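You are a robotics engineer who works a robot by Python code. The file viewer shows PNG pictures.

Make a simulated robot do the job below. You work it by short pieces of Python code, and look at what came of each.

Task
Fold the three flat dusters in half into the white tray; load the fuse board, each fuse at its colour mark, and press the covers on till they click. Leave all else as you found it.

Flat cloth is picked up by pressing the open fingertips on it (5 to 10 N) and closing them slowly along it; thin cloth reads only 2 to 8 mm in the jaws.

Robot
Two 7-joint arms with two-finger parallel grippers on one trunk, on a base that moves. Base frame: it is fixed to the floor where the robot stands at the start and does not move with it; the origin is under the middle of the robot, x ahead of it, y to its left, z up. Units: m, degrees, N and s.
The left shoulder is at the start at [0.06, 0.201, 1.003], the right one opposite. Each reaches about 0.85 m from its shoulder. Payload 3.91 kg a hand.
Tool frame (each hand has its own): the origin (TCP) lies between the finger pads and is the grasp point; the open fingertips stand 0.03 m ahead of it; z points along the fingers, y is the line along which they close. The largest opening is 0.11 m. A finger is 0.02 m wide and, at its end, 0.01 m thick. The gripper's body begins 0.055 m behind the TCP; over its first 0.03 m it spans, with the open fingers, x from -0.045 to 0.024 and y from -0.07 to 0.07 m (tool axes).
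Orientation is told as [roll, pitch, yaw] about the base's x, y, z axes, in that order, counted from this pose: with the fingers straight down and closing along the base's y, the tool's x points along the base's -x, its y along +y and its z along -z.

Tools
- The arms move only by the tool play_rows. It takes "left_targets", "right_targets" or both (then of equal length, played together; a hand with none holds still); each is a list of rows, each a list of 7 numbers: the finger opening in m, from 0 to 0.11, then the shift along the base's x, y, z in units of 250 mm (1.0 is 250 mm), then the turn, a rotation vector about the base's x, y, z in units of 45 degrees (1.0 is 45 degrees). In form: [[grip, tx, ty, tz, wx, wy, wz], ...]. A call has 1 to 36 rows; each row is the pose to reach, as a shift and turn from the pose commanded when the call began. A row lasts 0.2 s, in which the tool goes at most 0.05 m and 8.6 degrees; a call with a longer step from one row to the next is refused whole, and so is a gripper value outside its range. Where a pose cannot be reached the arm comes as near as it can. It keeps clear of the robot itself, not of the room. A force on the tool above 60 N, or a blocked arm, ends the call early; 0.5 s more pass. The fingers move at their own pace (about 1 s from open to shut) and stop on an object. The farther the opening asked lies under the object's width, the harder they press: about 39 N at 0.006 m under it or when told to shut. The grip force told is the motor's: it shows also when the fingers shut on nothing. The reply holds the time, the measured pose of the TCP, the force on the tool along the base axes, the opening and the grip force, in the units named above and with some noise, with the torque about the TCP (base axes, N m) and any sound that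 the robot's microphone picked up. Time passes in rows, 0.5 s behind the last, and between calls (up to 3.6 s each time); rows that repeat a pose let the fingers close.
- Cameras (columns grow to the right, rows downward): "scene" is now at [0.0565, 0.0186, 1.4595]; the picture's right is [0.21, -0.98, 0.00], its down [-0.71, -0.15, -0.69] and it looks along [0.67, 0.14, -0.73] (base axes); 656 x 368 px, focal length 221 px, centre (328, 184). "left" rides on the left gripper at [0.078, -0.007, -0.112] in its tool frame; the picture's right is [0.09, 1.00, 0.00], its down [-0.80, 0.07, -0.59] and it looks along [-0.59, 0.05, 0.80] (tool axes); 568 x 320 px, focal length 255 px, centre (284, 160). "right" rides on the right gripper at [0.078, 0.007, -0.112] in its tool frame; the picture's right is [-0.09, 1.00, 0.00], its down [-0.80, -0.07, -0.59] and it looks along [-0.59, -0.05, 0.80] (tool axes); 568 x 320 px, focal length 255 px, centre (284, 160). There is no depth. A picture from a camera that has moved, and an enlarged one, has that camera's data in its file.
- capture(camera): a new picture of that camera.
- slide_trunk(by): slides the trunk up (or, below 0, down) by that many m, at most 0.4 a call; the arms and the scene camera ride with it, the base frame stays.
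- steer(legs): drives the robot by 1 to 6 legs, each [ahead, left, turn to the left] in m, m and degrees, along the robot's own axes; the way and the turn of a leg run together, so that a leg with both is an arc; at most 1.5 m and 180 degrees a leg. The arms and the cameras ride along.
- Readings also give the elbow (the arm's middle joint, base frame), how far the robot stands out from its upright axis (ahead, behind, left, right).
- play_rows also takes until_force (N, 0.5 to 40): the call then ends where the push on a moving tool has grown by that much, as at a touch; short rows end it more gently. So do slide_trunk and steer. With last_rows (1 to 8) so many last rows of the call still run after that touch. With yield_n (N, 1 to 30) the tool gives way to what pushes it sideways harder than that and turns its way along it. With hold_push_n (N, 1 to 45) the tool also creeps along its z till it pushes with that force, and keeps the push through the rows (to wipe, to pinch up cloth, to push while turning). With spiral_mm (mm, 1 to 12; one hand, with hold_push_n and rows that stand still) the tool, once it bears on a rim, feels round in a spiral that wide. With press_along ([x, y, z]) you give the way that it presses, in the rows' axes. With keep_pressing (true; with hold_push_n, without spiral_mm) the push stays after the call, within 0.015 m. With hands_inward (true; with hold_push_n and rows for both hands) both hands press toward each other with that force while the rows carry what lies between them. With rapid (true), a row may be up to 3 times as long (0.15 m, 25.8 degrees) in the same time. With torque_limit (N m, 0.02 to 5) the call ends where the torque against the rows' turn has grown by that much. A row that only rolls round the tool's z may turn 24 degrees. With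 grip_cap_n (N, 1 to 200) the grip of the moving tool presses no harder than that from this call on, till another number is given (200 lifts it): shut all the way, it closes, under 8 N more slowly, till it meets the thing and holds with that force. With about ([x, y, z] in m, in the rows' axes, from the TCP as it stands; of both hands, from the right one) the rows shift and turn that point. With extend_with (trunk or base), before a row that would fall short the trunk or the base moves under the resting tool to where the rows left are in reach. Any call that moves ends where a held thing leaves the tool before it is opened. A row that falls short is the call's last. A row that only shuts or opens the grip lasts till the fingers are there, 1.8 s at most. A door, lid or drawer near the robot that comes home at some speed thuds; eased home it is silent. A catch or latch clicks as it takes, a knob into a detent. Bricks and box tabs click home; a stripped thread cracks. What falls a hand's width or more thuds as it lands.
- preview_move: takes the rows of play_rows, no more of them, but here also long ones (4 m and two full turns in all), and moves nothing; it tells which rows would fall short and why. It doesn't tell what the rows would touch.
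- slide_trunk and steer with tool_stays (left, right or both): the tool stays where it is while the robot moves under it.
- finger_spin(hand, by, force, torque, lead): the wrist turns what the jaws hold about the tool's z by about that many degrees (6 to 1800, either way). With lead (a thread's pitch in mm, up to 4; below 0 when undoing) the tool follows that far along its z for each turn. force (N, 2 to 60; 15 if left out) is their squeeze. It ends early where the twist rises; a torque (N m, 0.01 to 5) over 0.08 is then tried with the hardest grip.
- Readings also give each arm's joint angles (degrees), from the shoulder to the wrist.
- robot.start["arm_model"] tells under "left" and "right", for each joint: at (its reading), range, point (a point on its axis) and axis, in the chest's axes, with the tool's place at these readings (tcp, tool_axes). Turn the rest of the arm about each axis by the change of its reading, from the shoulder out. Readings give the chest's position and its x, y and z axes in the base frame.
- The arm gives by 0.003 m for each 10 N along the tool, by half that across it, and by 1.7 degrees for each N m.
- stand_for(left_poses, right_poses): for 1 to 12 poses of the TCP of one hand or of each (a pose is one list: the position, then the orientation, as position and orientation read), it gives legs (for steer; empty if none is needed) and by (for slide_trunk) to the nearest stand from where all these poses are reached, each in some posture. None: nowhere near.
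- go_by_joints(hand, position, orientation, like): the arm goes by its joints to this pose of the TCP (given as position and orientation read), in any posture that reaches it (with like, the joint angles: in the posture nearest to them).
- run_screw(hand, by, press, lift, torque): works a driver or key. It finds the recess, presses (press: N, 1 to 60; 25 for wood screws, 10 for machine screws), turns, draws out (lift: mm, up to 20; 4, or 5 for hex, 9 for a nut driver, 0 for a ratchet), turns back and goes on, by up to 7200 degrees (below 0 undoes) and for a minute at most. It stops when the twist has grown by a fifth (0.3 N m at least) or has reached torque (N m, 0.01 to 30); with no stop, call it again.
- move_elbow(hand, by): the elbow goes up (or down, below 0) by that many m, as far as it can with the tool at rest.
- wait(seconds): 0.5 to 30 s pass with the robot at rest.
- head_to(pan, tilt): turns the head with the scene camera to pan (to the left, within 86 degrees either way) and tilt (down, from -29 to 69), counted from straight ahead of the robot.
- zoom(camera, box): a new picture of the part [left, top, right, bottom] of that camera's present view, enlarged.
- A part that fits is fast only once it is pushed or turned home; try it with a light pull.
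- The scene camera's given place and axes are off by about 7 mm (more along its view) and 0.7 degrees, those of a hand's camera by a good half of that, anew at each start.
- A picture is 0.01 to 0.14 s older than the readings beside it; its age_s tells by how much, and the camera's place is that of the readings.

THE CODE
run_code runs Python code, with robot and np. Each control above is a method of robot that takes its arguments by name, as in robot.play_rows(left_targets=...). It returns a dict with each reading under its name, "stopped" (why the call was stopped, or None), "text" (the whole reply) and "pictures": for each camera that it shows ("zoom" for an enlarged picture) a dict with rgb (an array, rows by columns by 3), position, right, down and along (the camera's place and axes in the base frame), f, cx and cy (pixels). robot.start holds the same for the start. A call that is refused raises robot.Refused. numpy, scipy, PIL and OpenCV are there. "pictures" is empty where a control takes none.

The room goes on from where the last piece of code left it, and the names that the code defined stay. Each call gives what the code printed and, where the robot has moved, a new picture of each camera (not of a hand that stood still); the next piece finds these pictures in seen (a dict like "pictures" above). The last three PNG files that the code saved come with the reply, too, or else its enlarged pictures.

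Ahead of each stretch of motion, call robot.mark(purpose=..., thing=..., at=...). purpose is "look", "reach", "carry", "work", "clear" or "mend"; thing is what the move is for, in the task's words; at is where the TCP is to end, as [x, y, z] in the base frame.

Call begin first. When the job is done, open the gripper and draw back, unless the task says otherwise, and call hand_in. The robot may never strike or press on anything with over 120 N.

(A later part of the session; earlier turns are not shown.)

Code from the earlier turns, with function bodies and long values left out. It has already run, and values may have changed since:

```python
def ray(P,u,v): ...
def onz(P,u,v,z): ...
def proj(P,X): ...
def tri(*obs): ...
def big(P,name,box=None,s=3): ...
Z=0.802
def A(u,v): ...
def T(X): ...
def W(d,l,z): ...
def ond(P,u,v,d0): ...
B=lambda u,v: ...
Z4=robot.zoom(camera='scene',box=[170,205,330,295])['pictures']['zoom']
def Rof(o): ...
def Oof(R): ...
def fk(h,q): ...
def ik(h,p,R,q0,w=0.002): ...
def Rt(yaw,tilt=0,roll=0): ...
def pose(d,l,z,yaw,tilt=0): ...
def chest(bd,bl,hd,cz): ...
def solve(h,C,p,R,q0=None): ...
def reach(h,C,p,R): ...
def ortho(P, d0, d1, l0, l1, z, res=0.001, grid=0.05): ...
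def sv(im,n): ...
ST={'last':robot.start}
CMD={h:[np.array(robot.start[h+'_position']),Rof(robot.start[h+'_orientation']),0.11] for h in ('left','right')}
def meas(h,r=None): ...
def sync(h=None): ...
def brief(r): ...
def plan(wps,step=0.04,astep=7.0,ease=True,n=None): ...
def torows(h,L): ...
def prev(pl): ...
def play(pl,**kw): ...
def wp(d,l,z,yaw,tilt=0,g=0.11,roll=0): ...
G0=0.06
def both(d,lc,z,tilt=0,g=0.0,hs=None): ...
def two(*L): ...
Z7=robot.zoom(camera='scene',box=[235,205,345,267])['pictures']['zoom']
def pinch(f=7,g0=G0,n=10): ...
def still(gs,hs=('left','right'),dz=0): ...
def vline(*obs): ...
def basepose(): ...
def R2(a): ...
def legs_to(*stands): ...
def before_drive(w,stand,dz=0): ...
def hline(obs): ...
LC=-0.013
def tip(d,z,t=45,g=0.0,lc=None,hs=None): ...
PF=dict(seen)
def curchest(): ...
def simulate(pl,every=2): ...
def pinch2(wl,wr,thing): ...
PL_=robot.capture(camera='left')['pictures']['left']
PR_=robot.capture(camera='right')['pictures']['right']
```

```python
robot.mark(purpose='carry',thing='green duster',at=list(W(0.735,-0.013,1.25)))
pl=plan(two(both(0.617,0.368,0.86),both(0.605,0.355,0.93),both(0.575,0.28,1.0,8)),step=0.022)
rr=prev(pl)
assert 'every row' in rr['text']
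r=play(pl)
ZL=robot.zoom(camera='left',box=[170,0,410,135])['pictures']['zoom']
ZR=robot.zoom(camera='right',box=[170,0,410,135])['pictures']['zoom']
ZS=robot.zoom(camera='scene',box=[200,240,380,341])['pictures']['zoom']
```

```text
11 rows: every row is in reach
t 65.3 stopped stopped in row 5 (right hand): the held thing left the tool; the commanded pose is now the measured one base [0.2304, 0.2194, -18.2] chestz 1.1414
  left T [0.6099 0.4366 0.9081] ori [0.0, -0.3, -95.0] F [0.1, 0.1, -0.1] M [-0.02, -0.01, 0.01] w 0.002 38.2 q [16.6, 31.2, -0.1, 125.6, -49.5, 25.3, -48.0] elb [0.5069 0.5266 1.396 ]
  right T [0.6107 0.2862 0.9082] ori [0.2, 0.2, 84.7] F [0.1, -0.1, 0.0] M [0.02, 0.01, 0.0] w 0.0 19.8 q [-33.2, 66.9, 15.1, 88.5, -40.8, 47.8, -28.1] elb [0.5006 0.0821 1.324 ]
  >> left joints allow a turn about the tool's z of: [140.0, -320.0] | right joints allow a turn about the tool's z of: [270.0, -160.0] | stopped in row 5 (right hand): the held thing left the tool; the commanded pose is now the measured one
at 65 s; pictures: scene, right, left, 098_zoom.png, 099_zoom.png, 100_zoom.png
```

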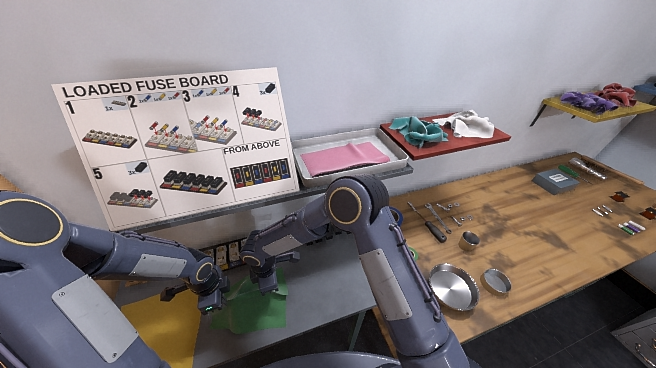

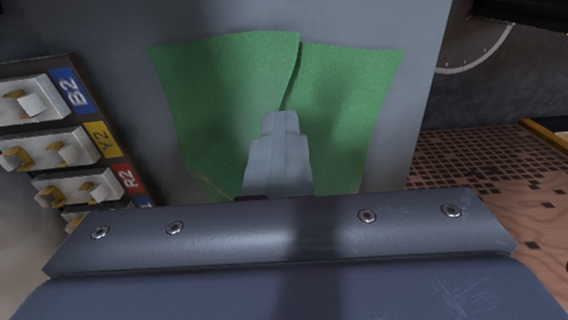

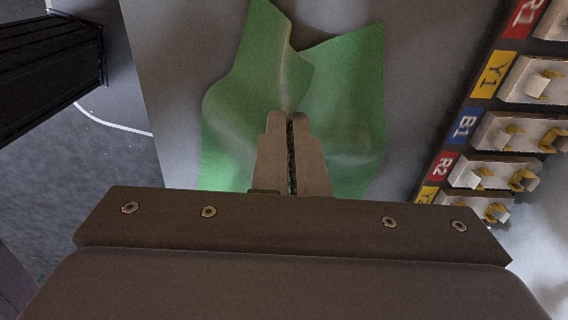

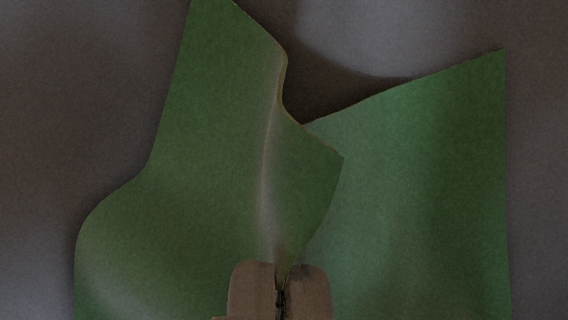

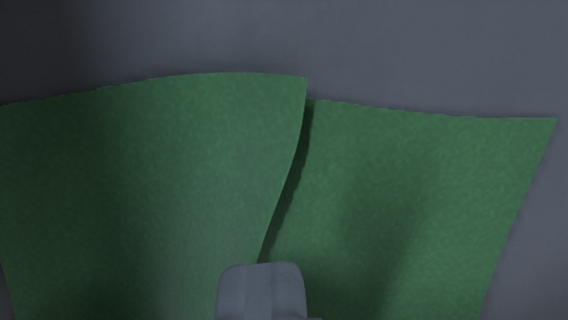

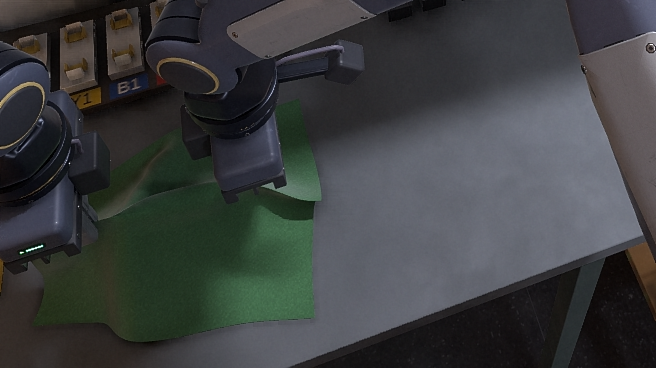

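```python
PI=dict(seen)
sv(np.hstack([ortho(PI['left'],0.45,0.8,0.2,0.55,Z,0.0007),ortho(PI['right'],0.45,0.8,0.2,0.55,Z,0.0007)]),'a.png')
sv(ortho(ZS,0.45,0.8,0.15,0.55,Z,0.0006),'b.png')
for a,b in [((306,77),(321,200)),((556,118),(314,318))]:
    X,e=tri((ZR,*a),(ZS,*b)); print(T(X),e)
X,e=tri((ZR,262,258),(ZS,255,187)); print(T(X),e)
big(PI['right'],'c.png',(120,0,440,210),4)
```

```text
[0.5979 0.2475 0.8226] [array([-3.4, 17.8]), array([5.2, 0.1])]
[0.5118 0.272  0.8003] [array([-5.5, 15.1]), array([ 5.7, -0.1])]
[0.6196 0.3021 0.8322] [array([-12.4,  20.1]), array([7.4, 4.4])]
at 65 s; pictures: a.png, b.png, c.png
```

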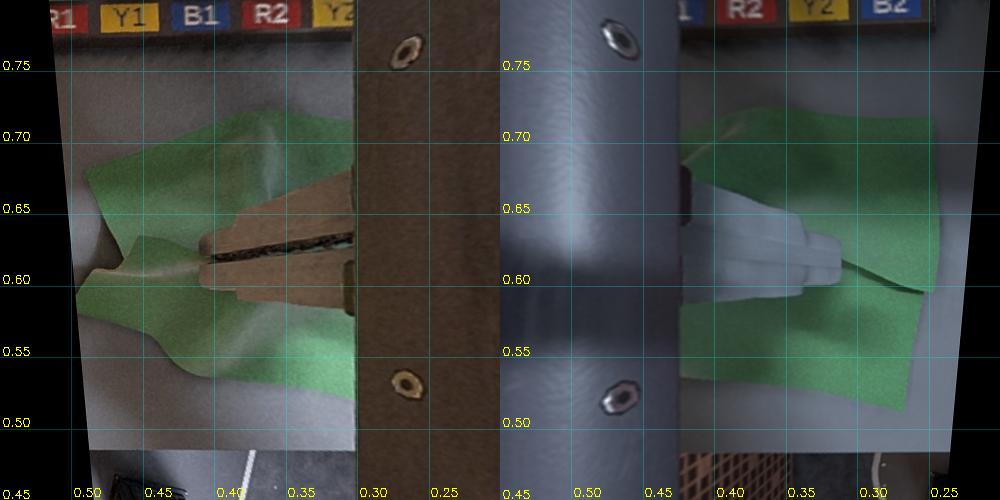

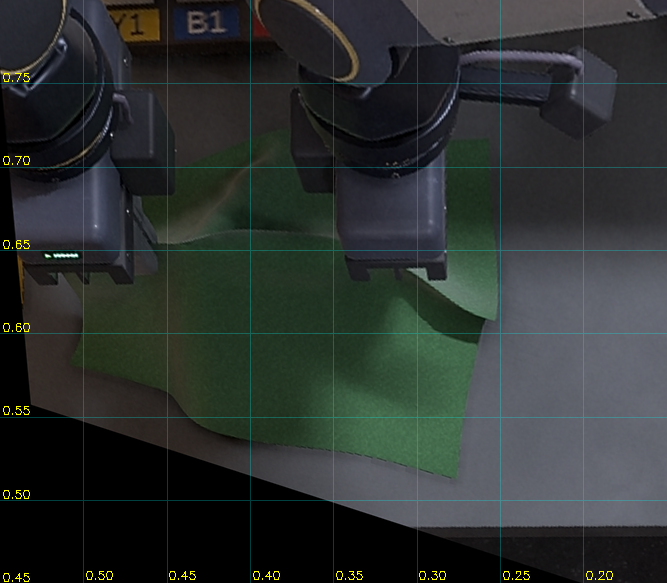

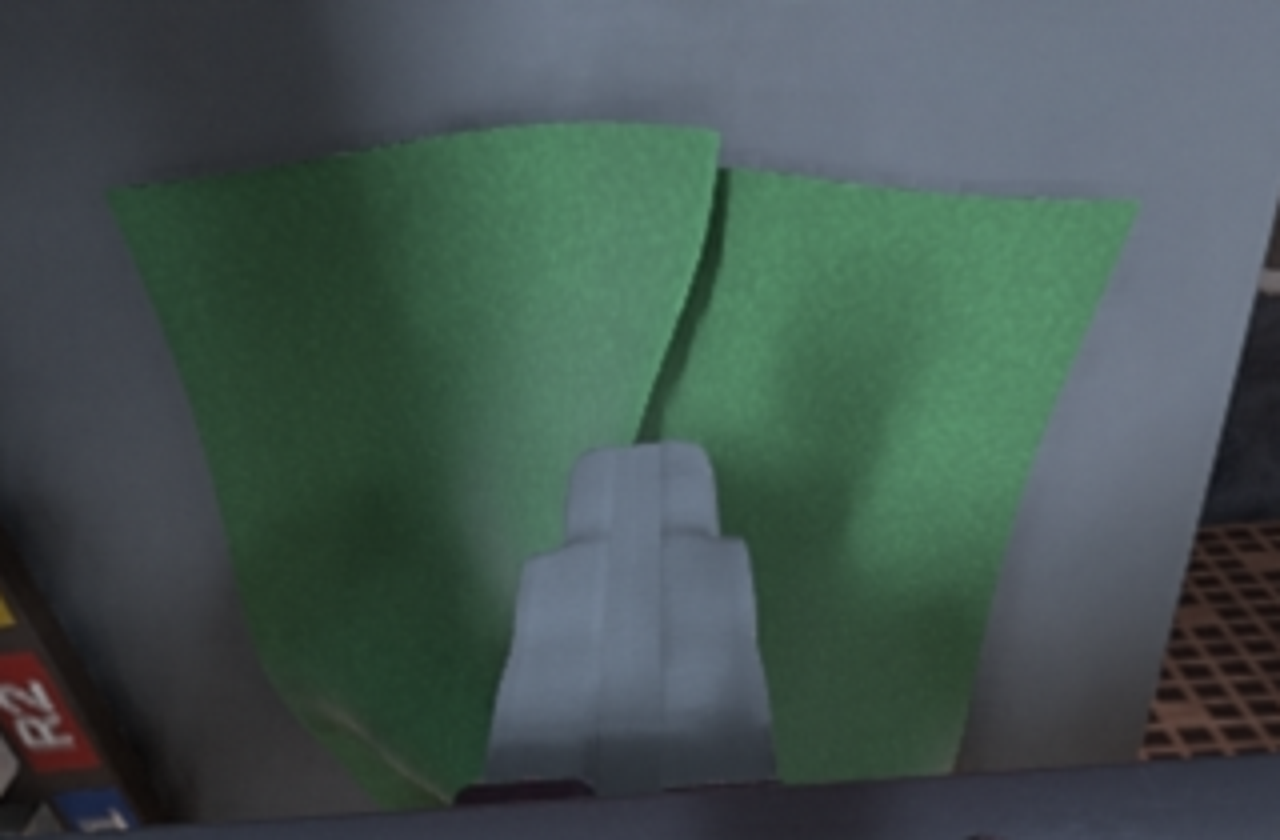

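```python
robot.mark(purpose='mend',thing='green duster',at=list(W(0.616,0.294,0.831)))
sync()
pl=plan({'left':[wp(0.612,0.439,0.895,-90,0,0),wp(0.616,0.446,0.848,-90,0,0)],'right':[wp(0.614,0.291,0.895,90,0,0.05),wp(0.616,0.294,0.836,90,0,0.05)]},step=0.008)
r=play(pl)
PL_=robot.capture(camera='left')['pictures']['left'];PR_=robot.capture(camera='right')['pictures']['right']
sv(np.hstack([ortho(PL_,0.45,0.8,0.2,0.55,Z,0.0007),ortho(PR_,0.45,0.8,0.2,0.55,Z,0.0007)]),'a.png')
sv(robot.zoom(camera='right',box=[170,20,410,200])['pictures']['zoom']['rgb'],'b.png')
sv(robot.zoom(camera='scene',box=[180,260,320,340])['pictures']['zoom']['rgb'],'c.png')
```

```text
t 68.0 stopped None base [0.2304, 0.2194, -18.2] chestz 1.1414
  left T [0.616  0.4457 0.8482] ori [0.0, 0.2, -95.1] F [-0.1, 0.1, 0.0] M [-0.02, -0.03, 0.02] w 0.002 39.0 q [13.8, 42.8, -9.1, 122.1, -57.8, 15.2, -41.0] elb [0.5592 0.5043 1.356 ]
  right T [0.6154 0.2936 0.8359] ori [-0.2, 0.0, 84.7] F [0.1, -0.2, 0.2] M [0.02, 0.02, 0.01] w 0.0503 0.0 q [-33.8, 76.8, 11.4, 84.2, -43.7, 41.0, -26.3] elb [0.5202 0.1091 1.277 ]
  >> left joints allow a turn about the tool's z of: [140.0, -330.0] | right joints allow a turn about the tool's z of: [260.0, -160.0]
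at 68 s; pictures: scene, right, left, a.png, b.png, c.png
```

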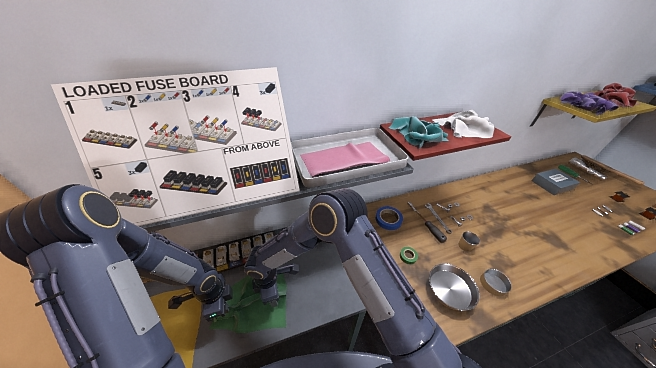

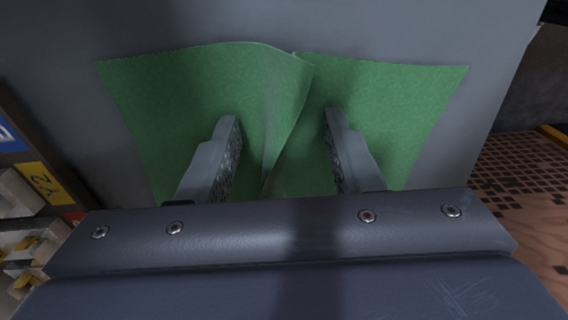

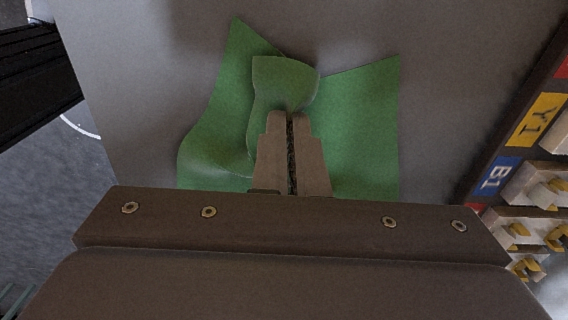

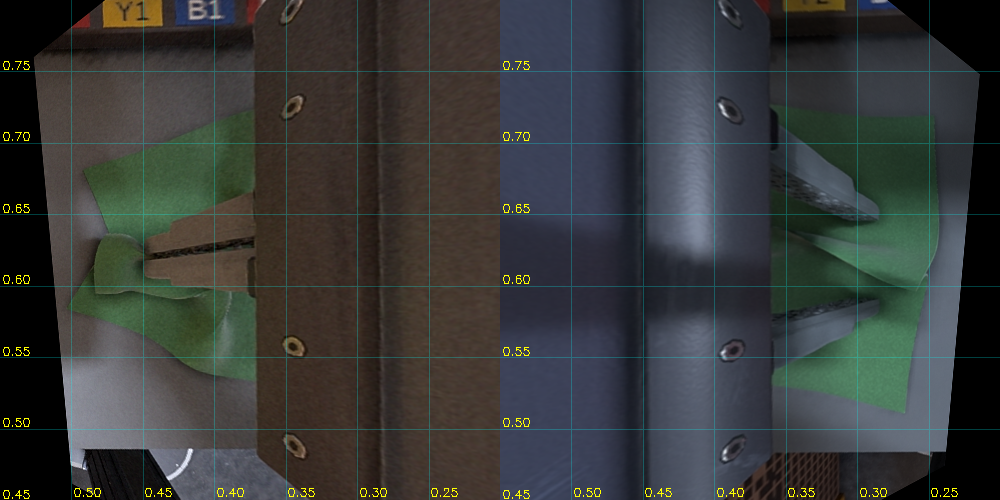

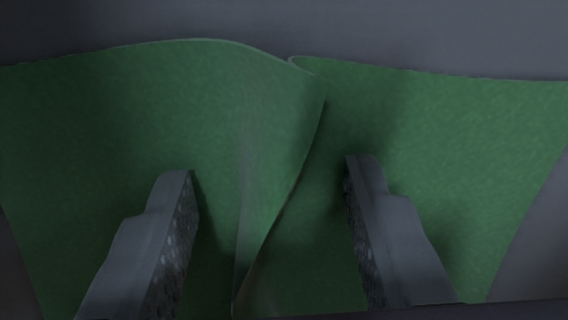

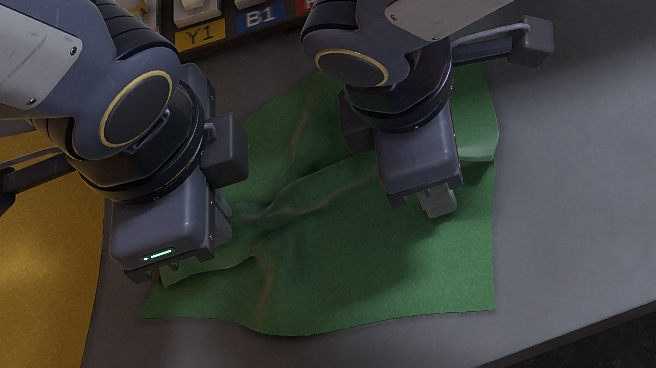

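```python
w=wp(0.616,0.294,0.8318,90,0,0.05)
r=play({'right':[w,(w[0],w[1],0.0),(w[0],w[1],0.0)]})
PR_=robot.capture(camera='right')['pictures']['right']
sv(ortho(PR_,0.45,0.8,0.2,0.55,Z,0.0007),'a.png')
sv(robot.zoom(camera='right',box=[170,20,410,200])['pictures']['zoom']['rgb'],'b.png')
```

```text
t 69.5 stopped None base [0.2304, 0.2194, -18.2] chestz 1.1414
  left T [0.6161 0.4459 0.8483] ori [0.0, 0.2, -95.1] F [-0.1, 0.2, 0.0] M [-0.03, -0.03, 0.01] w 0.002 39.1 q [13.8, 42.8, -9.1, 122.1, -57.8, 15.2, -41.1] elb [0.5592 0.5043 1.356 ]
  right T [0.6158 0.2942 0.8319] ori [0.0, 0.1, 84.7] F [0.8, 0.7, 1.4] M [0.03, -0.02, 0.0] w 0.0023 39.0 q [-33.7, 77.5, 11.4, 83.7, -43.7, 41.0, -26.5] elb [0.5211 0.1101 1.273 ]
  >> right joints allow a turn about the tool's z of: [260.0, -160.0]
at 70 s; pictures: scene, right, a.png, b.png
```

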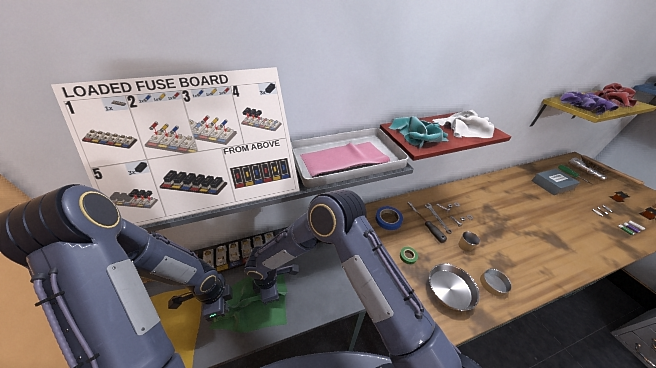

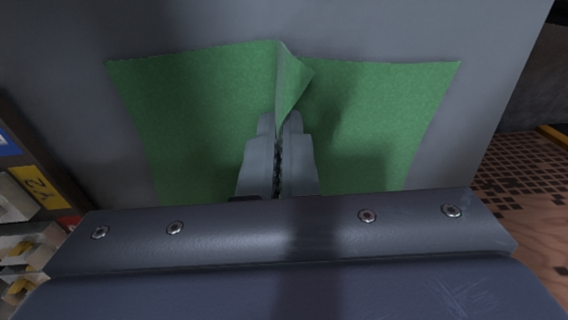

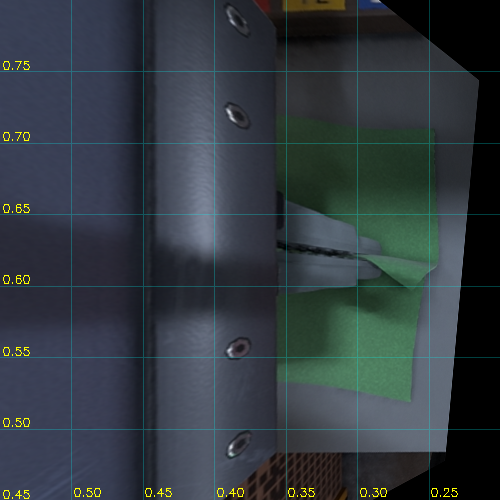

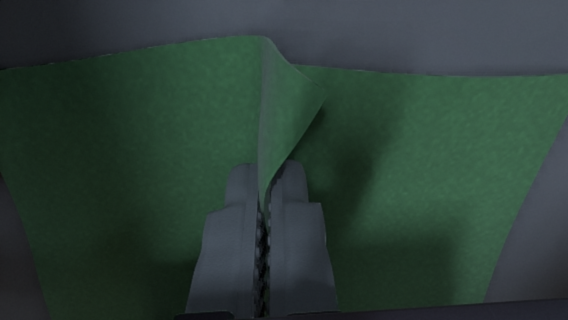

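```python
robot.mark(purpose='carry',thing='green duster',at=list(W(0.735,-0.013,1.25)))
pl=plan(two(both(0.615,0.369,0.87),both(0.605,0.355,0.94),both(0.585,0.28,1.0,8)),step=0.022)
rr=prev(pl)
assert 'every row' in rr['text']
r=play(pl)
ZL=robot.zoom(camera='left',box=[170,0,410,135])['pictures']['zoom']
ZR=robot.zoom(camera='right',box=[170,0,410,135])['pictures']['zoom']
ZS=robot.zoom(camera='scene',box=[200,230,400,342])['pictures']['zoom']
```

```text
11 rows: every row is in reach
t 72.2 stopped None base [0.2304, 0.2194, -18.2] chestz 1.1414
  left T [0.5846 0.3542 0.9999] ori [8.2, 0.2, -95.3] F [-0.3, 0.2, -0.2] M [-0.03, -0.03, 0.01] w 0.002 39.0 q [-1.0, 16.7, 7.2, 133.2, -48.1, 34.4, -29.5] elb [0.4305 0.5065 1.446 ]
  right T [0.5848 0.2048 1.0001] ori [-7.7, 0.1, 84.8] F [0.0, -0.3, -0.1] M [0.05, 0.03, 0.01] w 0.0023 39.3 q [-30.5, 43.9, 14.1, 108.0, -42.9, 44.5, -27.8] elb [0.4248 0.0109 1.411 ]
  >> left joints allow a turn about the tool's z of: [150.0, -310.0] | right joints allow a turn about the tool's z of: [290.0, -160.0]
at 73 s; pictures: scene, right, left, 114_zoom.png, 115_zoom.png, 116_zoom.png
```

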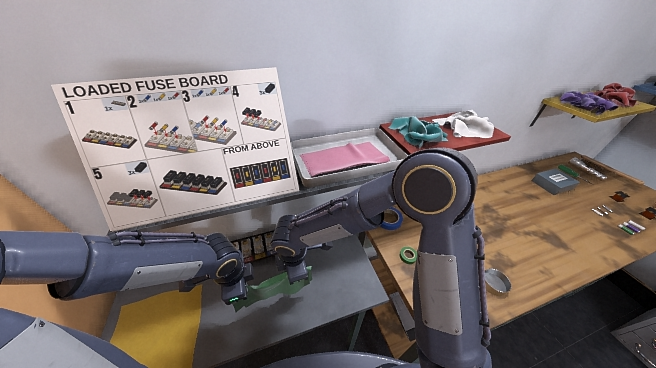

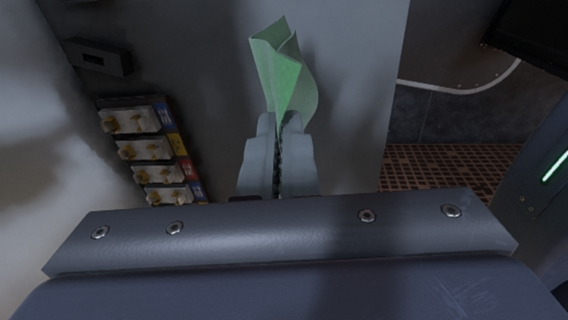

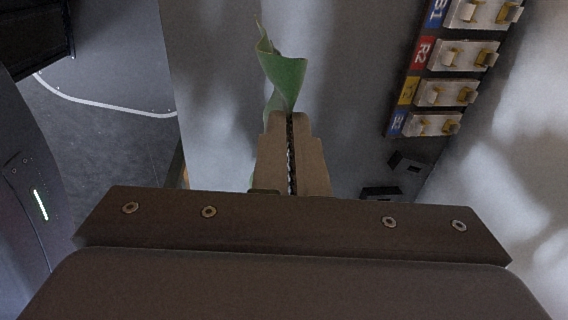

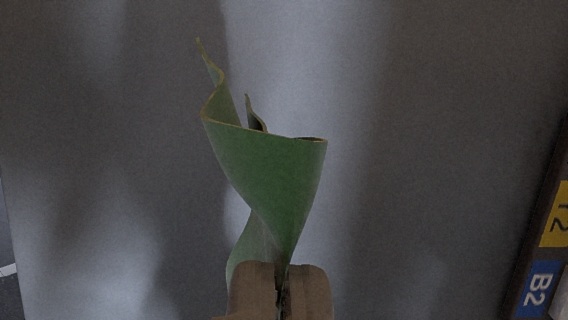

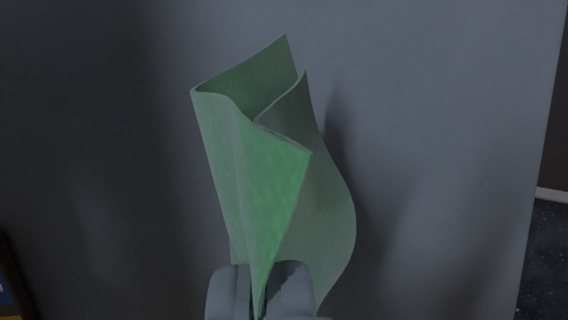

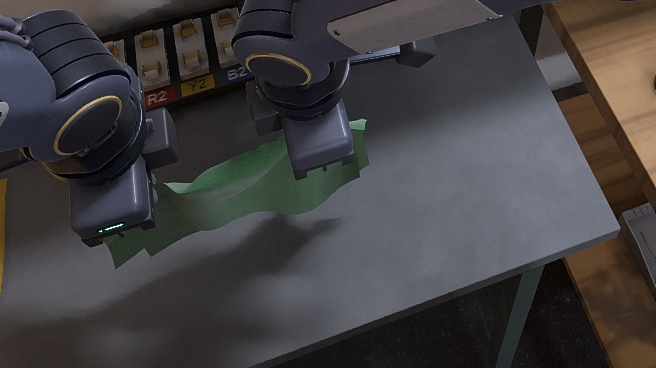

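```python
for n,P,a,b in [('Lnear',ZL,(197,37),(115,269)),('Lfar',ZL,(245,93),(151,256)),('Rnear',ZR,(306,69),(359,177)),('Rfar',ZR,(286,33),(369,163))]:
    X,e=tri((P,*a),(ZS,*b)); print(n,T(X),e)
a=robot.zoom(camera='scene',box=[222,258,322,318])
```

```text
Lnear [0.5723 0.4055 0.8884] [array([-2.6, -3.1]), array([ 0.8, -1.3])]
Lfar [0.5925 0.3826 0.8473] [array([-5.2, -4.8]), array([ 1.3, -3. ])]
Rnear [0.5897 0.1717 0.8676] [array([-7.2, 14.1]), array([4.9, 1.8])]
Rfar [0.5947 0.1588 0.8801] [array([-7.5, 17.4]), array([5.4, 1.6])]
at 73 s; pictures: 118_zoom.png
```

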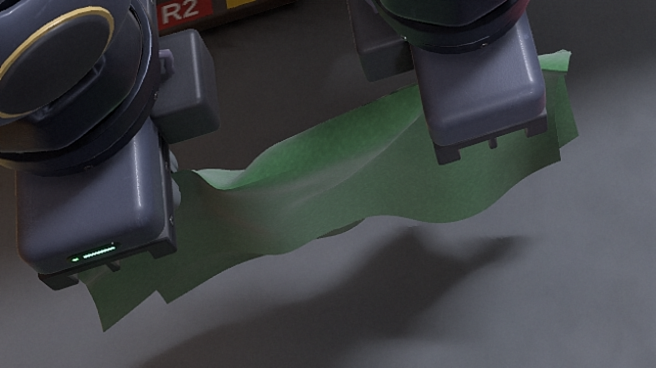

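```python
H2=0.077
pl=plan(two(both(0.565,0.13,1.12,20,hs=0.076),both(0.56,0.01,1.30,35,hs=H2),tip(0.63,1.385,42,hs=H2),tip(0.76,1.385,45,hs=H2),tip(0.858,1.345,45,hs=H2)),step=0.035)
rr=prev(pl)
assert 'every row' in rr['text']
r=play(pl)
ZL=robot.zoom(camera='left',box=[120,0,400,158])['pictures']['zoom']
ZR=robot.zoom(camera='right',box=[170,0,450,158])['pictures']['zoom']
ZS=robot.zoom(camera='scene',box=[285,90,405,180])['pictures']['zoom']
```

```text
23 rows: every row is in reach
t 79.0 stopped None base [0.2304, 0.2194, -18.2] chestz 1.1413
  left T [0.8365 0.0635 1.3656] ori [44.9, 0.0, -95.2] F [-0.2, 0.2, -0.3] M [-0.02, 0.01, -0.02] w 0.002 38.7 q [-36.3, 55.9, 18.2, 22.4, -64.9, 84.5, -45.4] elb [0.5103 0.2829 1.376 ]
  right T [ 0.8372 -0.0901  1.366 ] ori [-44.8, 0.0, 84.8] F [-0.5, -0.8, 0.3] M [0.09, 0.02, 0.08] w 0.0023 38.6 q [-10.4, 35.1, 8.2, 41.0, -23.1, 63.8, -93.0] elb [ 0.3944 -0.0742  1.413 ]
  >> left joints allow a turn about the tool's z of: [120.0, -220.0] | right joints allow a turn about the tool's z of: [280.0, -80.0]
at 79 s; pictures: scene, right, left, 121_zoom.png, 122_zoom.png, 123_zoom.png
```

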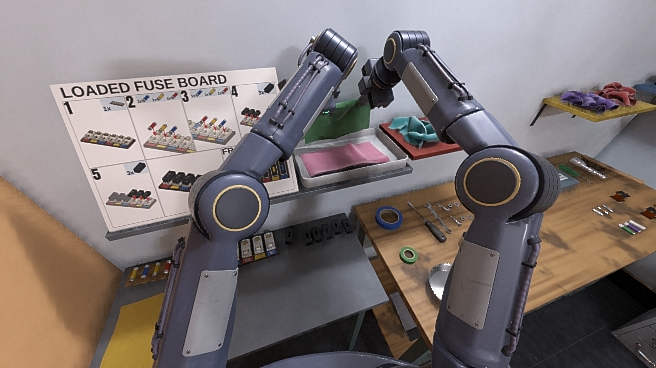

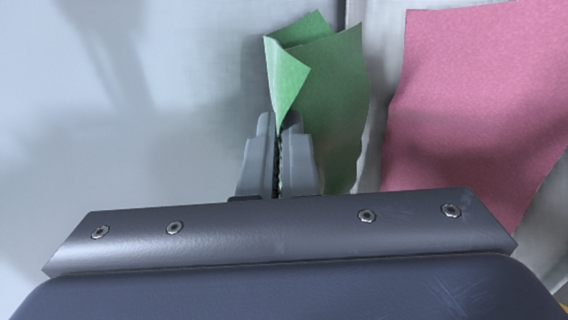

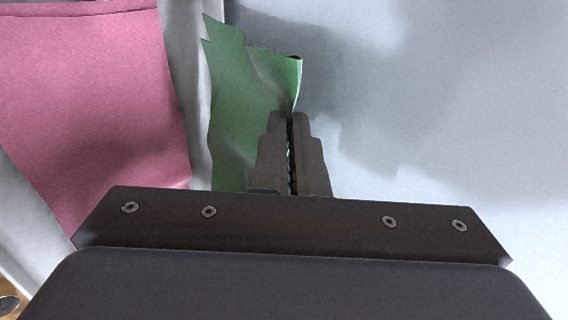

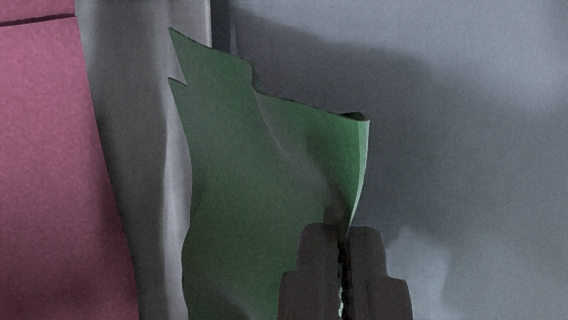

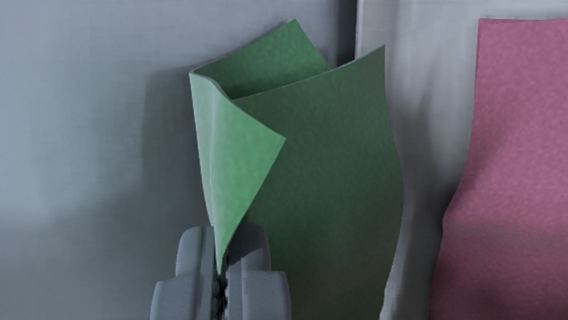

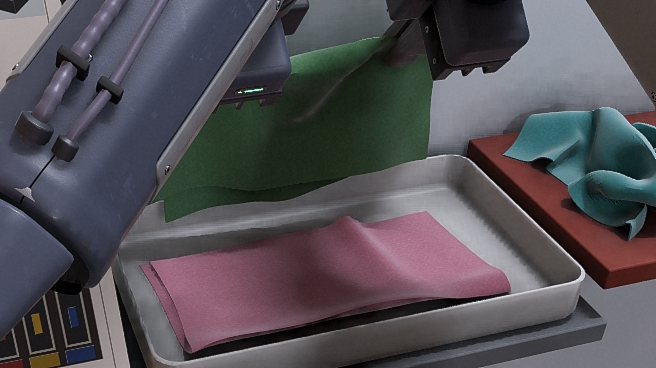

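```python
for n,P,a,b in [('Lnear',ZL,(168,27),(150,202)),('Lfar',ZL,(166,78),(167,222)),('Rnear',ZR,(385,44),(427,157)),('pinkFL',ZL,(77,16),(150,262)),('pinkFR',ZR,(479,19),(427,211))]:
    X,e=tri((P,*a),(ZS,*b)); print(n,T(X),e)
for z in (1.23,1.25,1.27): print(z,T(onz(ZR,296,19,z)),T(onz(ZL,168,27,z)),T(onz(ZL,166,78,z)),T(onz(ZR,385,44,z)))
print('rim',T(onz(ZR,357,20,1.229)),T(onz(ZL,210,20,1.229)))
```

```text
Lnear [0.8634 0.1107 1.2491] [array([0.1, 6.9]), array([-2.8,  0.4])]
Lfar [0.8763 0.0918 1.2215] [array([-0.8, -6. ]), array([ 2.9, -0.9])]
Rnear [ 0.8747 -0.1301  1.2401] [array([-4.4,  3.7]), array([1.8, 1.5])]
pinkFL [0.8501 0.1129 1.2048] [array([-0.8, -6.8]), array([ 3. , -0.6])]
pinkFR [ 0.8599 -0.1311  1.1959] [array([-9.,  8.]), array([4.1, 2.5])]
1.23 [ 0.9252 -0.1379  1.23  ] [0.8746 0.1099 1.23  ] [0.8716 0.0915 1.23  ] [ 0.879  -0.1296  1.23  ]
1.25 [ 0.9089 -0.1408  1.25  ] [0.8631 0.113  1.25  ] [0.8604 0.0963 1.25  ] [ 0.8671 -0.1333  1.25  ]
1.27 [ 0.8926 -0.1437  1.27  ] [0.8515 0.1161 1.27  ] [0.8491 0.1011 1.27  ] [ 0.8552 -0.137   1.27  ]
rim [ 0.8936 -0.1378  1.229 ] [0.8951 0.112  1.229 ]
at 79 s; pictures: none, as the robot has not moved
```

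```python
pl=plan(two(tip(0.848,1.333,45,hs=H2),tip(0.843,1.30,45,hs=H2),tip(0.81,1.268,44,hs=H2),tip(0.78,1.242,42,hs=H2),tip(0.760,1.222,40,hs=H2)),step=0.012)
rr=prev(pl)
assert 'every row' in rr['text']
r=play(pl)
ZL=robot.zoom(camera='left',box=[200,0,440,135])['pictures']['zoom'];ZR=robot.zoom(camera='right',box=[130,10,370,145])['pictures']['zoom']
```

```text
15 rows: every row is in reach
t 83.6 stopped None base [0.2304, 0.2194, -18.2] chestz 1.142
  left T [0.7404 0.0639 1.245 ] ori [40.3, 0.1, -95.1] F [-0.1, 0.1, 0.0] M [-0.01, 0.01, 0.0] w 0.002 39.0 q [-33.0, 41.3, 19.3, 70.7, -64.4, 73.1, -14.9] elb [0.4877 0.3531 1.422 ]
  right T [ 0.7403 -0.0905  1.2445] ori [-39.9, -0.2, 84.8] F [-0.4, -0.6, 0.3] M [0.07, 0.0, 0.06] w 0.0023 38.7 q [-3.8, 17.6, 6.5, 84.9, -22.8, 41.9, -88.4] elb [ 0.297  -0.0952  1.447 ]
  >> left joints allow a turn about the tool's z of: [160.0, -250.0] | right joints allow a turn about the tool's z of: [310.0, -90.0]
at 84 s; pictures: scene, right, left, 127_zoom.png, 128_zoom.png
```

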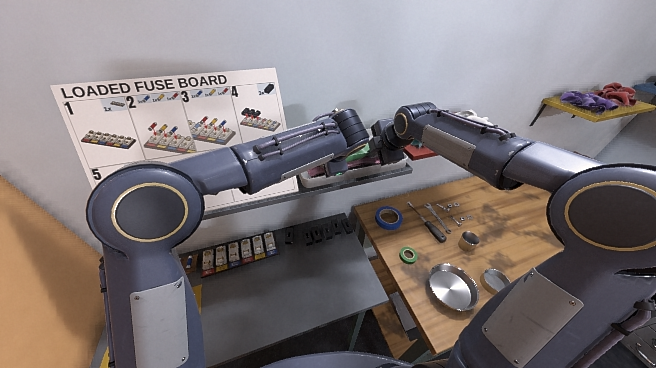

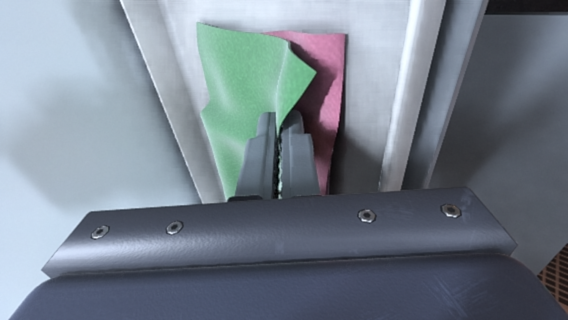

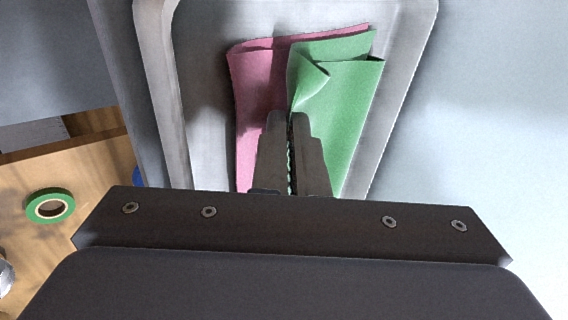

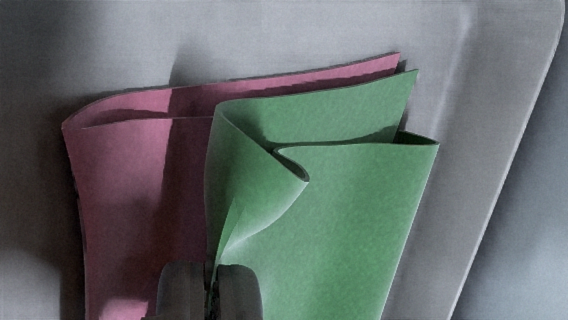

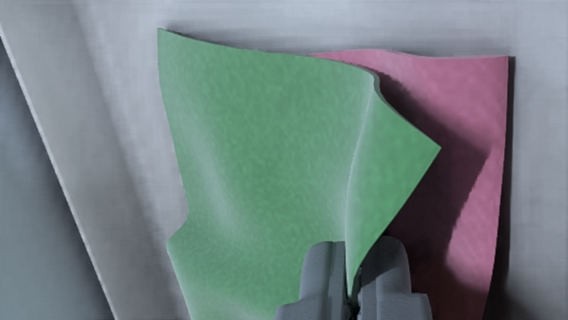

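```python
pl=plan(two(tip(0.748,1.232,38,hs=H2),tip(0.738,1.226,32,hs=H2)),step=0.004,astep=2)
r=play(pl)
ZL=robot.zoom(camera='left',box=[200,0,440,135])['pictures']['zoom'];ZR=robot.zoom(camera='right',box=[130,10,370,145])['pictures']['zoom']
```

```text
t 85.6 stopped None base [0.2304, 0.2194, -18.2] chestz 1.142
  left T [0.7216 0.0634 1.2508] ori [32.2, 0.4, -95.2] F [0.0, 0.1, 0.1] M [-0.02, -0.01, -0.01] w 0.002 38.7 q [-32.5, 41.9, 21.8, 66.0, -57.1, 79.3, -19.9] elb [0.4898 0.3523 1.42  ]
  right T [ 0.7214 -0.0899  1.2512] ori [-31.9, -0.2, 84.8] F [-0.4, -0.8, 0.1] M [0.08, -0.07, 0.06] w 0.0023 38.8 q [-5.0, 17.9, 6.8, 80.6, -22.2, 54.1, -88.9] elb [ 0.2989 -0.094   1.447 ]
  >> left joints allow a turn about the tool's z of: [150.0, -200.0] | right joints allow a turn about the tool's z of: [310.0, -90.0]
at 86 s; pictures: scene, right, left, 131_zoom.png, 132_zoom.png
```

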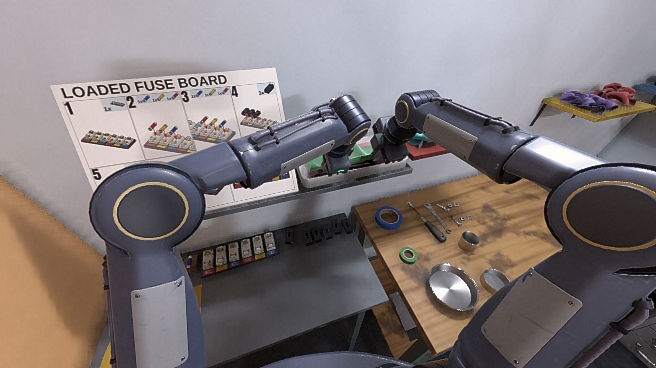

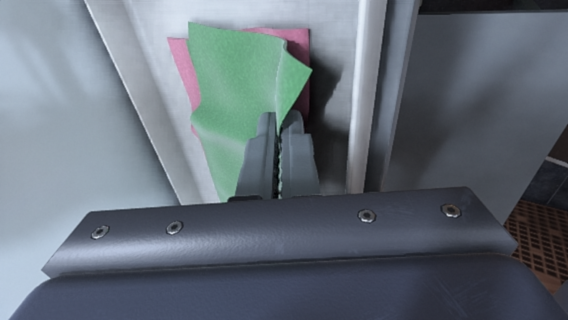

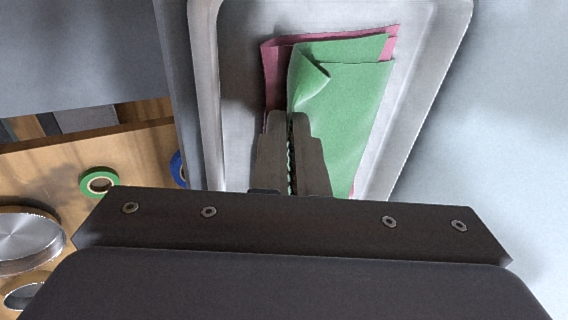

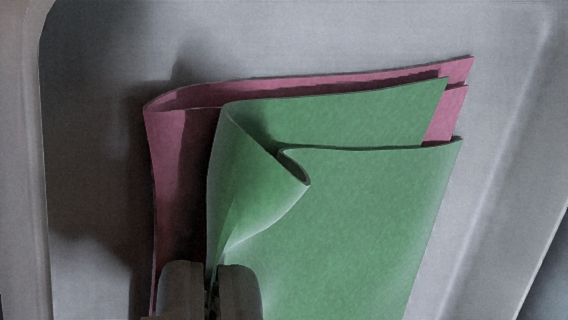

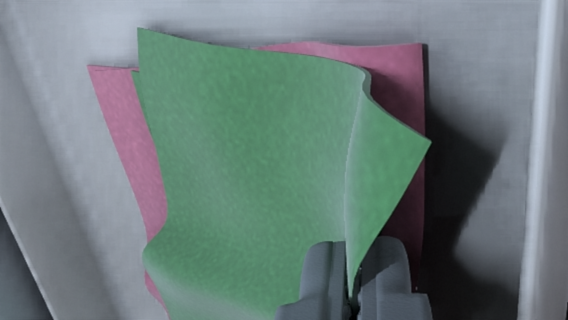

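```python
robot.mark(purpose='clear',thing='green duster',at=list(W(0.70,LC,1.29)))
o=tip(0.739,1.220,30,0.0,hs=H2); o2=tip(0.739,1.220,30,0.015,hs=H2)
r=play({h:[w,w2] for h,w,w2 in zip(('left','right'),o,o2)})
pl=plan(two(tip(0.732,1.233,30,0.015,hs=H2),tip(0.715,1.265,30,0.025,hs=H2)),step=0.012)
r=play(pl)
ZL=robot.zoom(camera='left',box=[220,0,460,135])['pictures']['zoom'];ZR=robot.zoom(camera='right',box=[110,0,350,135])['pictures']['zoom']
```

```text
t 86.5 stopped None base [0.2304, 0.2194, -18.2] chestz 1.142
  left T [0.7234 0.064  1.2463] ori [30.3, 0.0, -95.2] F [-0.2, 0.1, 0.1] M [-0.02, -0.01, -0.01] w 0.0152 0.1 q [-31.6, 42.4, 22.2, 65.2, -55.6, 79.6, -20.9] elb [0.4939 0.3517 1.418 ]
  right T [ 0.7233 -0.0898  1.2456] ori [-30.0, 0.0, 84.8] F [-0.7, -0.7, 0.3] M [0.09, -0.06, 0.05] w 0.0152 0.1 q [-5.2, 19.2, 6.6, 79.2, -22.5, 56.0, -88.9] elb [ 0.3068 -0.0933  1.445 ]
  >> left joints allow a turn about the tool's z of: [150.0, -200.0] | right joints allow a turn about the tool's z of: [310.0, -90.0]
t 88.4 stopped None base [0.2304, 0.2194, -18.2] chestz 1.142
  left T [0.6992 0.0642 1.2906] ori [30.1, 0.1, -95.2] F [-0.3, 0.1, -0.3] M [-0.01, -0.05, 0.0] w 0.0242 0.1 q [-35.1, 40.3, 22.8, 61.2, -54.1, 86.0, -22.7] elb [0.4788 0.3523 1.427 ]
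  right T [ 0.6996 -0.0905  1.2908] ori [-29.9, -0.1, 84.8] F [-0.2, -0.3, -0.2] M [0.03, -0.04, 0.02] w 0.0242 0.1 q [-6.2, 15.1, 7.5, 76.5, -21.6, 63.2, -89.7] elb [ 0.2836 -0.0914  1.452 ]
  >> left joints allow a turn about the tool's z of: [150.0, -200.0] | right joints allow a turn about the tool's z of: [270.0, -90.0]
at 88 s; pictures: scene, right, left, 136_zoom.png, 137_zoom.png
```

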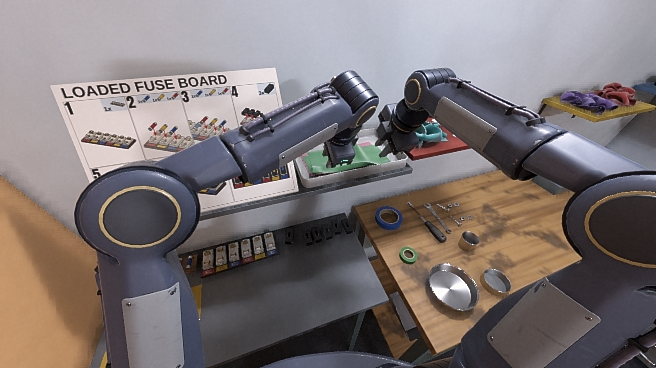

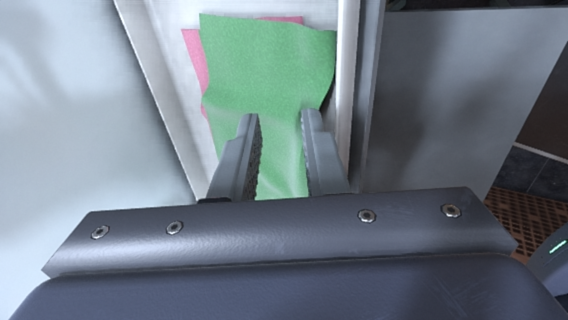

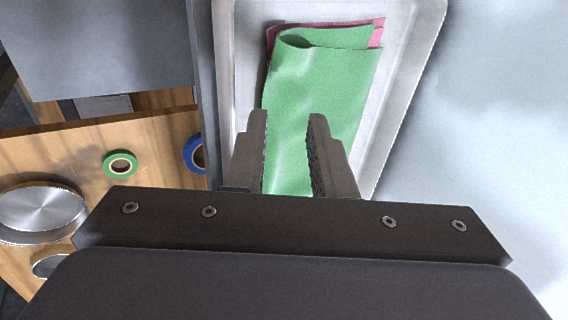

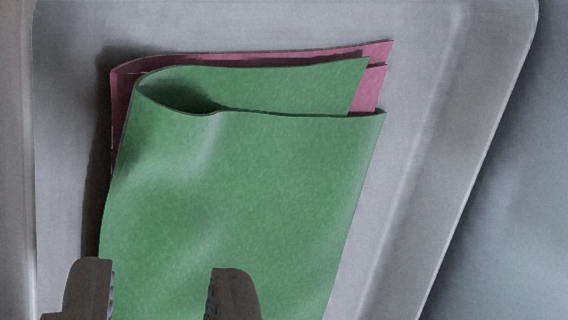

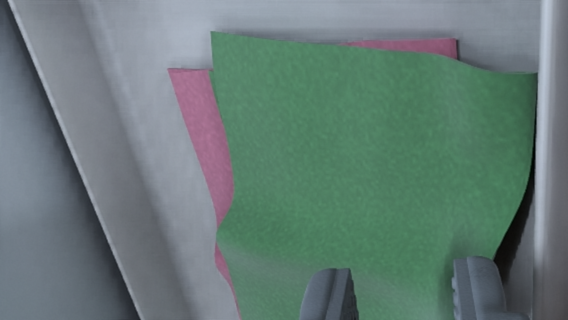

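```python
PJ=dict(seen)
ZL2=robot.zoom(camera='left',box=[180,0,480,200])['pictures']['zoom']
ZR2=robot.zoom(camera='right',box=[100,0,400,210])['pictures']['zoom']
sv(np.hstack([ortho(ZL2,0.67,0.93,-0.2,0.18,1.208,0.0006),ortho(ZR2,0.67,0.93,-0.2,0.18,1.208,0.0006)]),'a.png')
sv(robot.zoom(camera='scene',box=[290,120,420,200])['pictures']['zoom']['rgb'],'b.png')
print([T(onz(ZL,u,v,1.207)) for u,v in [(369,57),(386,113),(135,85)]],[T(onz(ZR,u,v,1.207)) for u,v in [(211,31),(537,73)]])
```

```text
[array([0.8385, 0.1133, 1.207 ]), array([0.8573, 0.0928, 1.207 ]), array([0.7384, 0.1054, 1.207 ])] [array([ 0.8259, -0.1468,  1.207 ]), array([ 0.7038, -0.1343,  1.207 ])]
at 88 s; pictures: a.png, b.png
```

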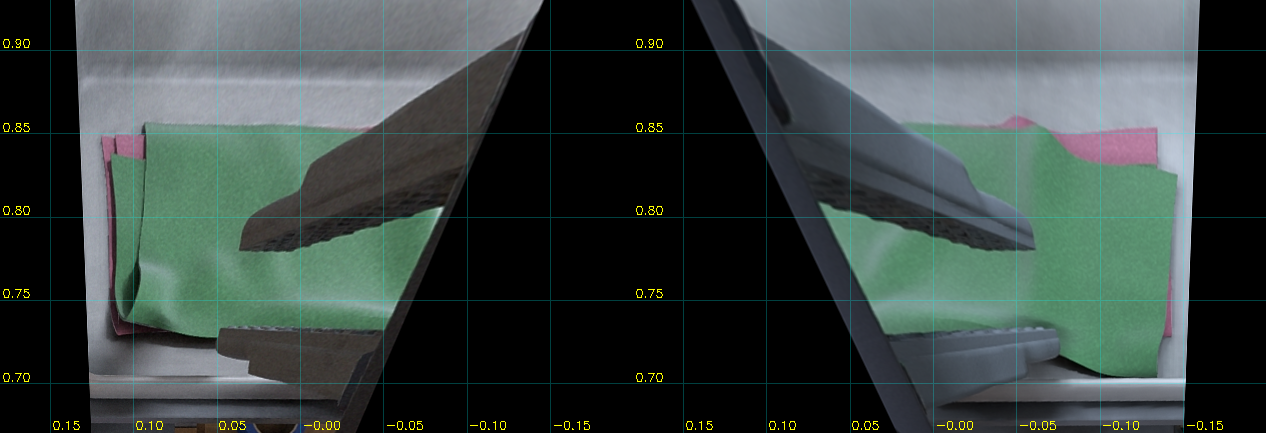

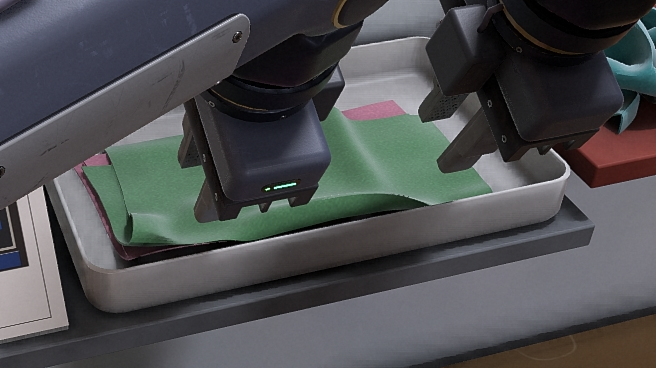

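```python
print('corner',T(vline((Z4,337,2),(Z7,122,130),(PF['scene'],60,220))),T(ond(PF['scene'],60,220,0.90)),T(ond(PF['scene'],5,178,0.90)),T(ond(Z7,122,130,0.90)),T(ond(Z7,110,5,0.90)))
big(PF['scene'],'a.png',(0,150,220,368),4)
qn={h:np.array(ST['last'][h+'_joint angles']) for h in ('left','right')}
for bd,bl,hd in [(0.21,0.24,25),(0.21,0.24,35),(0.19,0.36,15),(0.17,0.42,10),(0.17,0.40,25)]:
  for cz in (1.142,1.0):
    C=chest(bd,bl,hd,cz); print('stand',bd,bl,hd,cz)
    for h,w in (('left',wp(0.618,0.715,0.83,-90)),('right',wp(0.618,0.575,0.83,90))):
            q,e,ea,pts=solve(h,C,w[0],w[1],np.array([0,50,0,90,-40,45,-45.])); print('  ',h,q.round(0),round(e,4),round(ea,1),'elb',T(pts[3]).round(2),'sh',T(pts[1]).round(2))
print(robot.stand_for(left_poses=[pose(0.618,0.715,0.83,-90),pose(0.58,0.69,1.0,-90)],right_poses=[pose(0.618,0.575,0.83,90),pose(0.58,0.55,1.0,90)])['text'])
```

```text
corner [3.6995 3.5823 0.    ] [0.9    0.8361 1.0932] [0.9    0.8379 1.2555] [0.9    0.8508 0.7895] [0.9    0.8431 0.9275]
stand 0.21 0.24 25 1.142
   left [ 17.  65.  12.  72. -43.  48. -96.] 0.0 0.0 elb [0.39 0.69 1.24] sh [0.18 0.45 1.14]
   right [-28.  85.   6.  57. -30.  53. -14.] 0.0 0.0 elb [0.56 0.33 1.22] sh [0.35 0.08 1.14]
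stand 0.21 0.24 25 1.0
   left [ 13.  50.  15.  75. -36.  61. -99.] 0.0 0.0 elb [0.35 0.67 1.19] sh [0.18 0.45 1.  ]
   right [-32.  70.   8.  60. -27.  65. -15.] 0.0 0.0 elb [0.54 0.3  1.17] sh [0.35 0.08 1.  ]
stand 0.21 0.24 35 1.142
   left [  6.  74.  14.  61. -43.  54. -99.] 0.0 0.0 elb [0.37 0.68 1.22] sh [0.14 0.44 1.14]
   right [-21.  77.   2.  68. -29.  46. -11.] 0.0 0.0 elb [0.58 0.36 1.25] sh [0.37 0.11 1.14]
stand 0.21 0.24 35 1.0
   left [   3.   59.   16.   64.  -38.   66. -101.] 0.0 0.0 elb [0.34 0.66 1.16] sh [0.14 0.44 1.  ]
   right [-24.  62.   5.  71. -26.  60. -12.] 0.0 0.0 elb [0.56 0.31 1.19] sh [0.37 0.11 1.  ]
stand 0.19 0.36 15 1.142
   left [ 14.  59.   8.  90. -47.  38. -76.] 0.0 0.0 elb [0.43 0.76 1.28] sh [0.19 0.57 1.14]
   right [-28.  78.   5.  74. -33.  43. -19.] 0.0 0.0 elb [0.55 0.37 1.26] sh [0.3  0.18 1.14]
stand 0.19 0.36 15 1.0
   left [ 11.  41.  13.  93. -37.  53. -82.] 0.0 0.0 elb [0.37 0.75 1.22] sh [0.19 0.57 1.  ]
   right [-30.  62.   9.  77. -29.  58. -20.] 0.0 0.0 elb [0.53 0.33 1.2 ] sh [0.3  0.18 1.  ]
stand 0.17 0.42 10 1.142
   left [ 10.  59.   6.  93. -47.  35. -67.] 0.0 0.0 elb [0.45 0.78 1.29] sh [0.19 0.63 1.14]
   right [-25.  76.   5.  78. -35.  42. -23.] 0.0 0.0 elb [0.54 0.38 1.27] sh [0.26 0.23 1.14]
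stand 0.17 0.42 10 1.0
   left [  8.  40.  11.  96. -36.  51. -74.] 0.0 0.0 elb [0.39 0.78 1.23] sh [0.19 0.63 1.  ]
   right [-27.  59.  10.  81. -31.  56. -26.] 0.0 0.0 elb [0.51 0.34 1.21] sh [0.26 0.23 1.  ]
stand 0.17 0.4 25 1.142
   left [ -1.  69.  11.  78. -45.  45. -74.] 0.0 0.0 elb [0.41 0.77 1.26] sh [0.14 0.61 1.14]
   right [-17.  68.  -1.  88. -33.  35. -19.] 0.0 0.0 elb [0.56 0.41 1.29] sh [0.31 0.24 1.14]
stand 0.17 0.4 25 1.0
   left [ -3.  53.  15.  81. -38.  58. -78.] 0.0 0.0 elb [0.36 0.77 1.2 ] sh [0.14 0.61 1.  ]
   right [-19.  50.   5.  91. -30.  51. -21.] 0.0 0.0 elb [0.53 0.35 1.23] sh [0.31 0.24 1.  ]
legs: [[0.0, 0.225, 0.0]]
by: 0.0
at 88 s; pictures: scene, a.png
```

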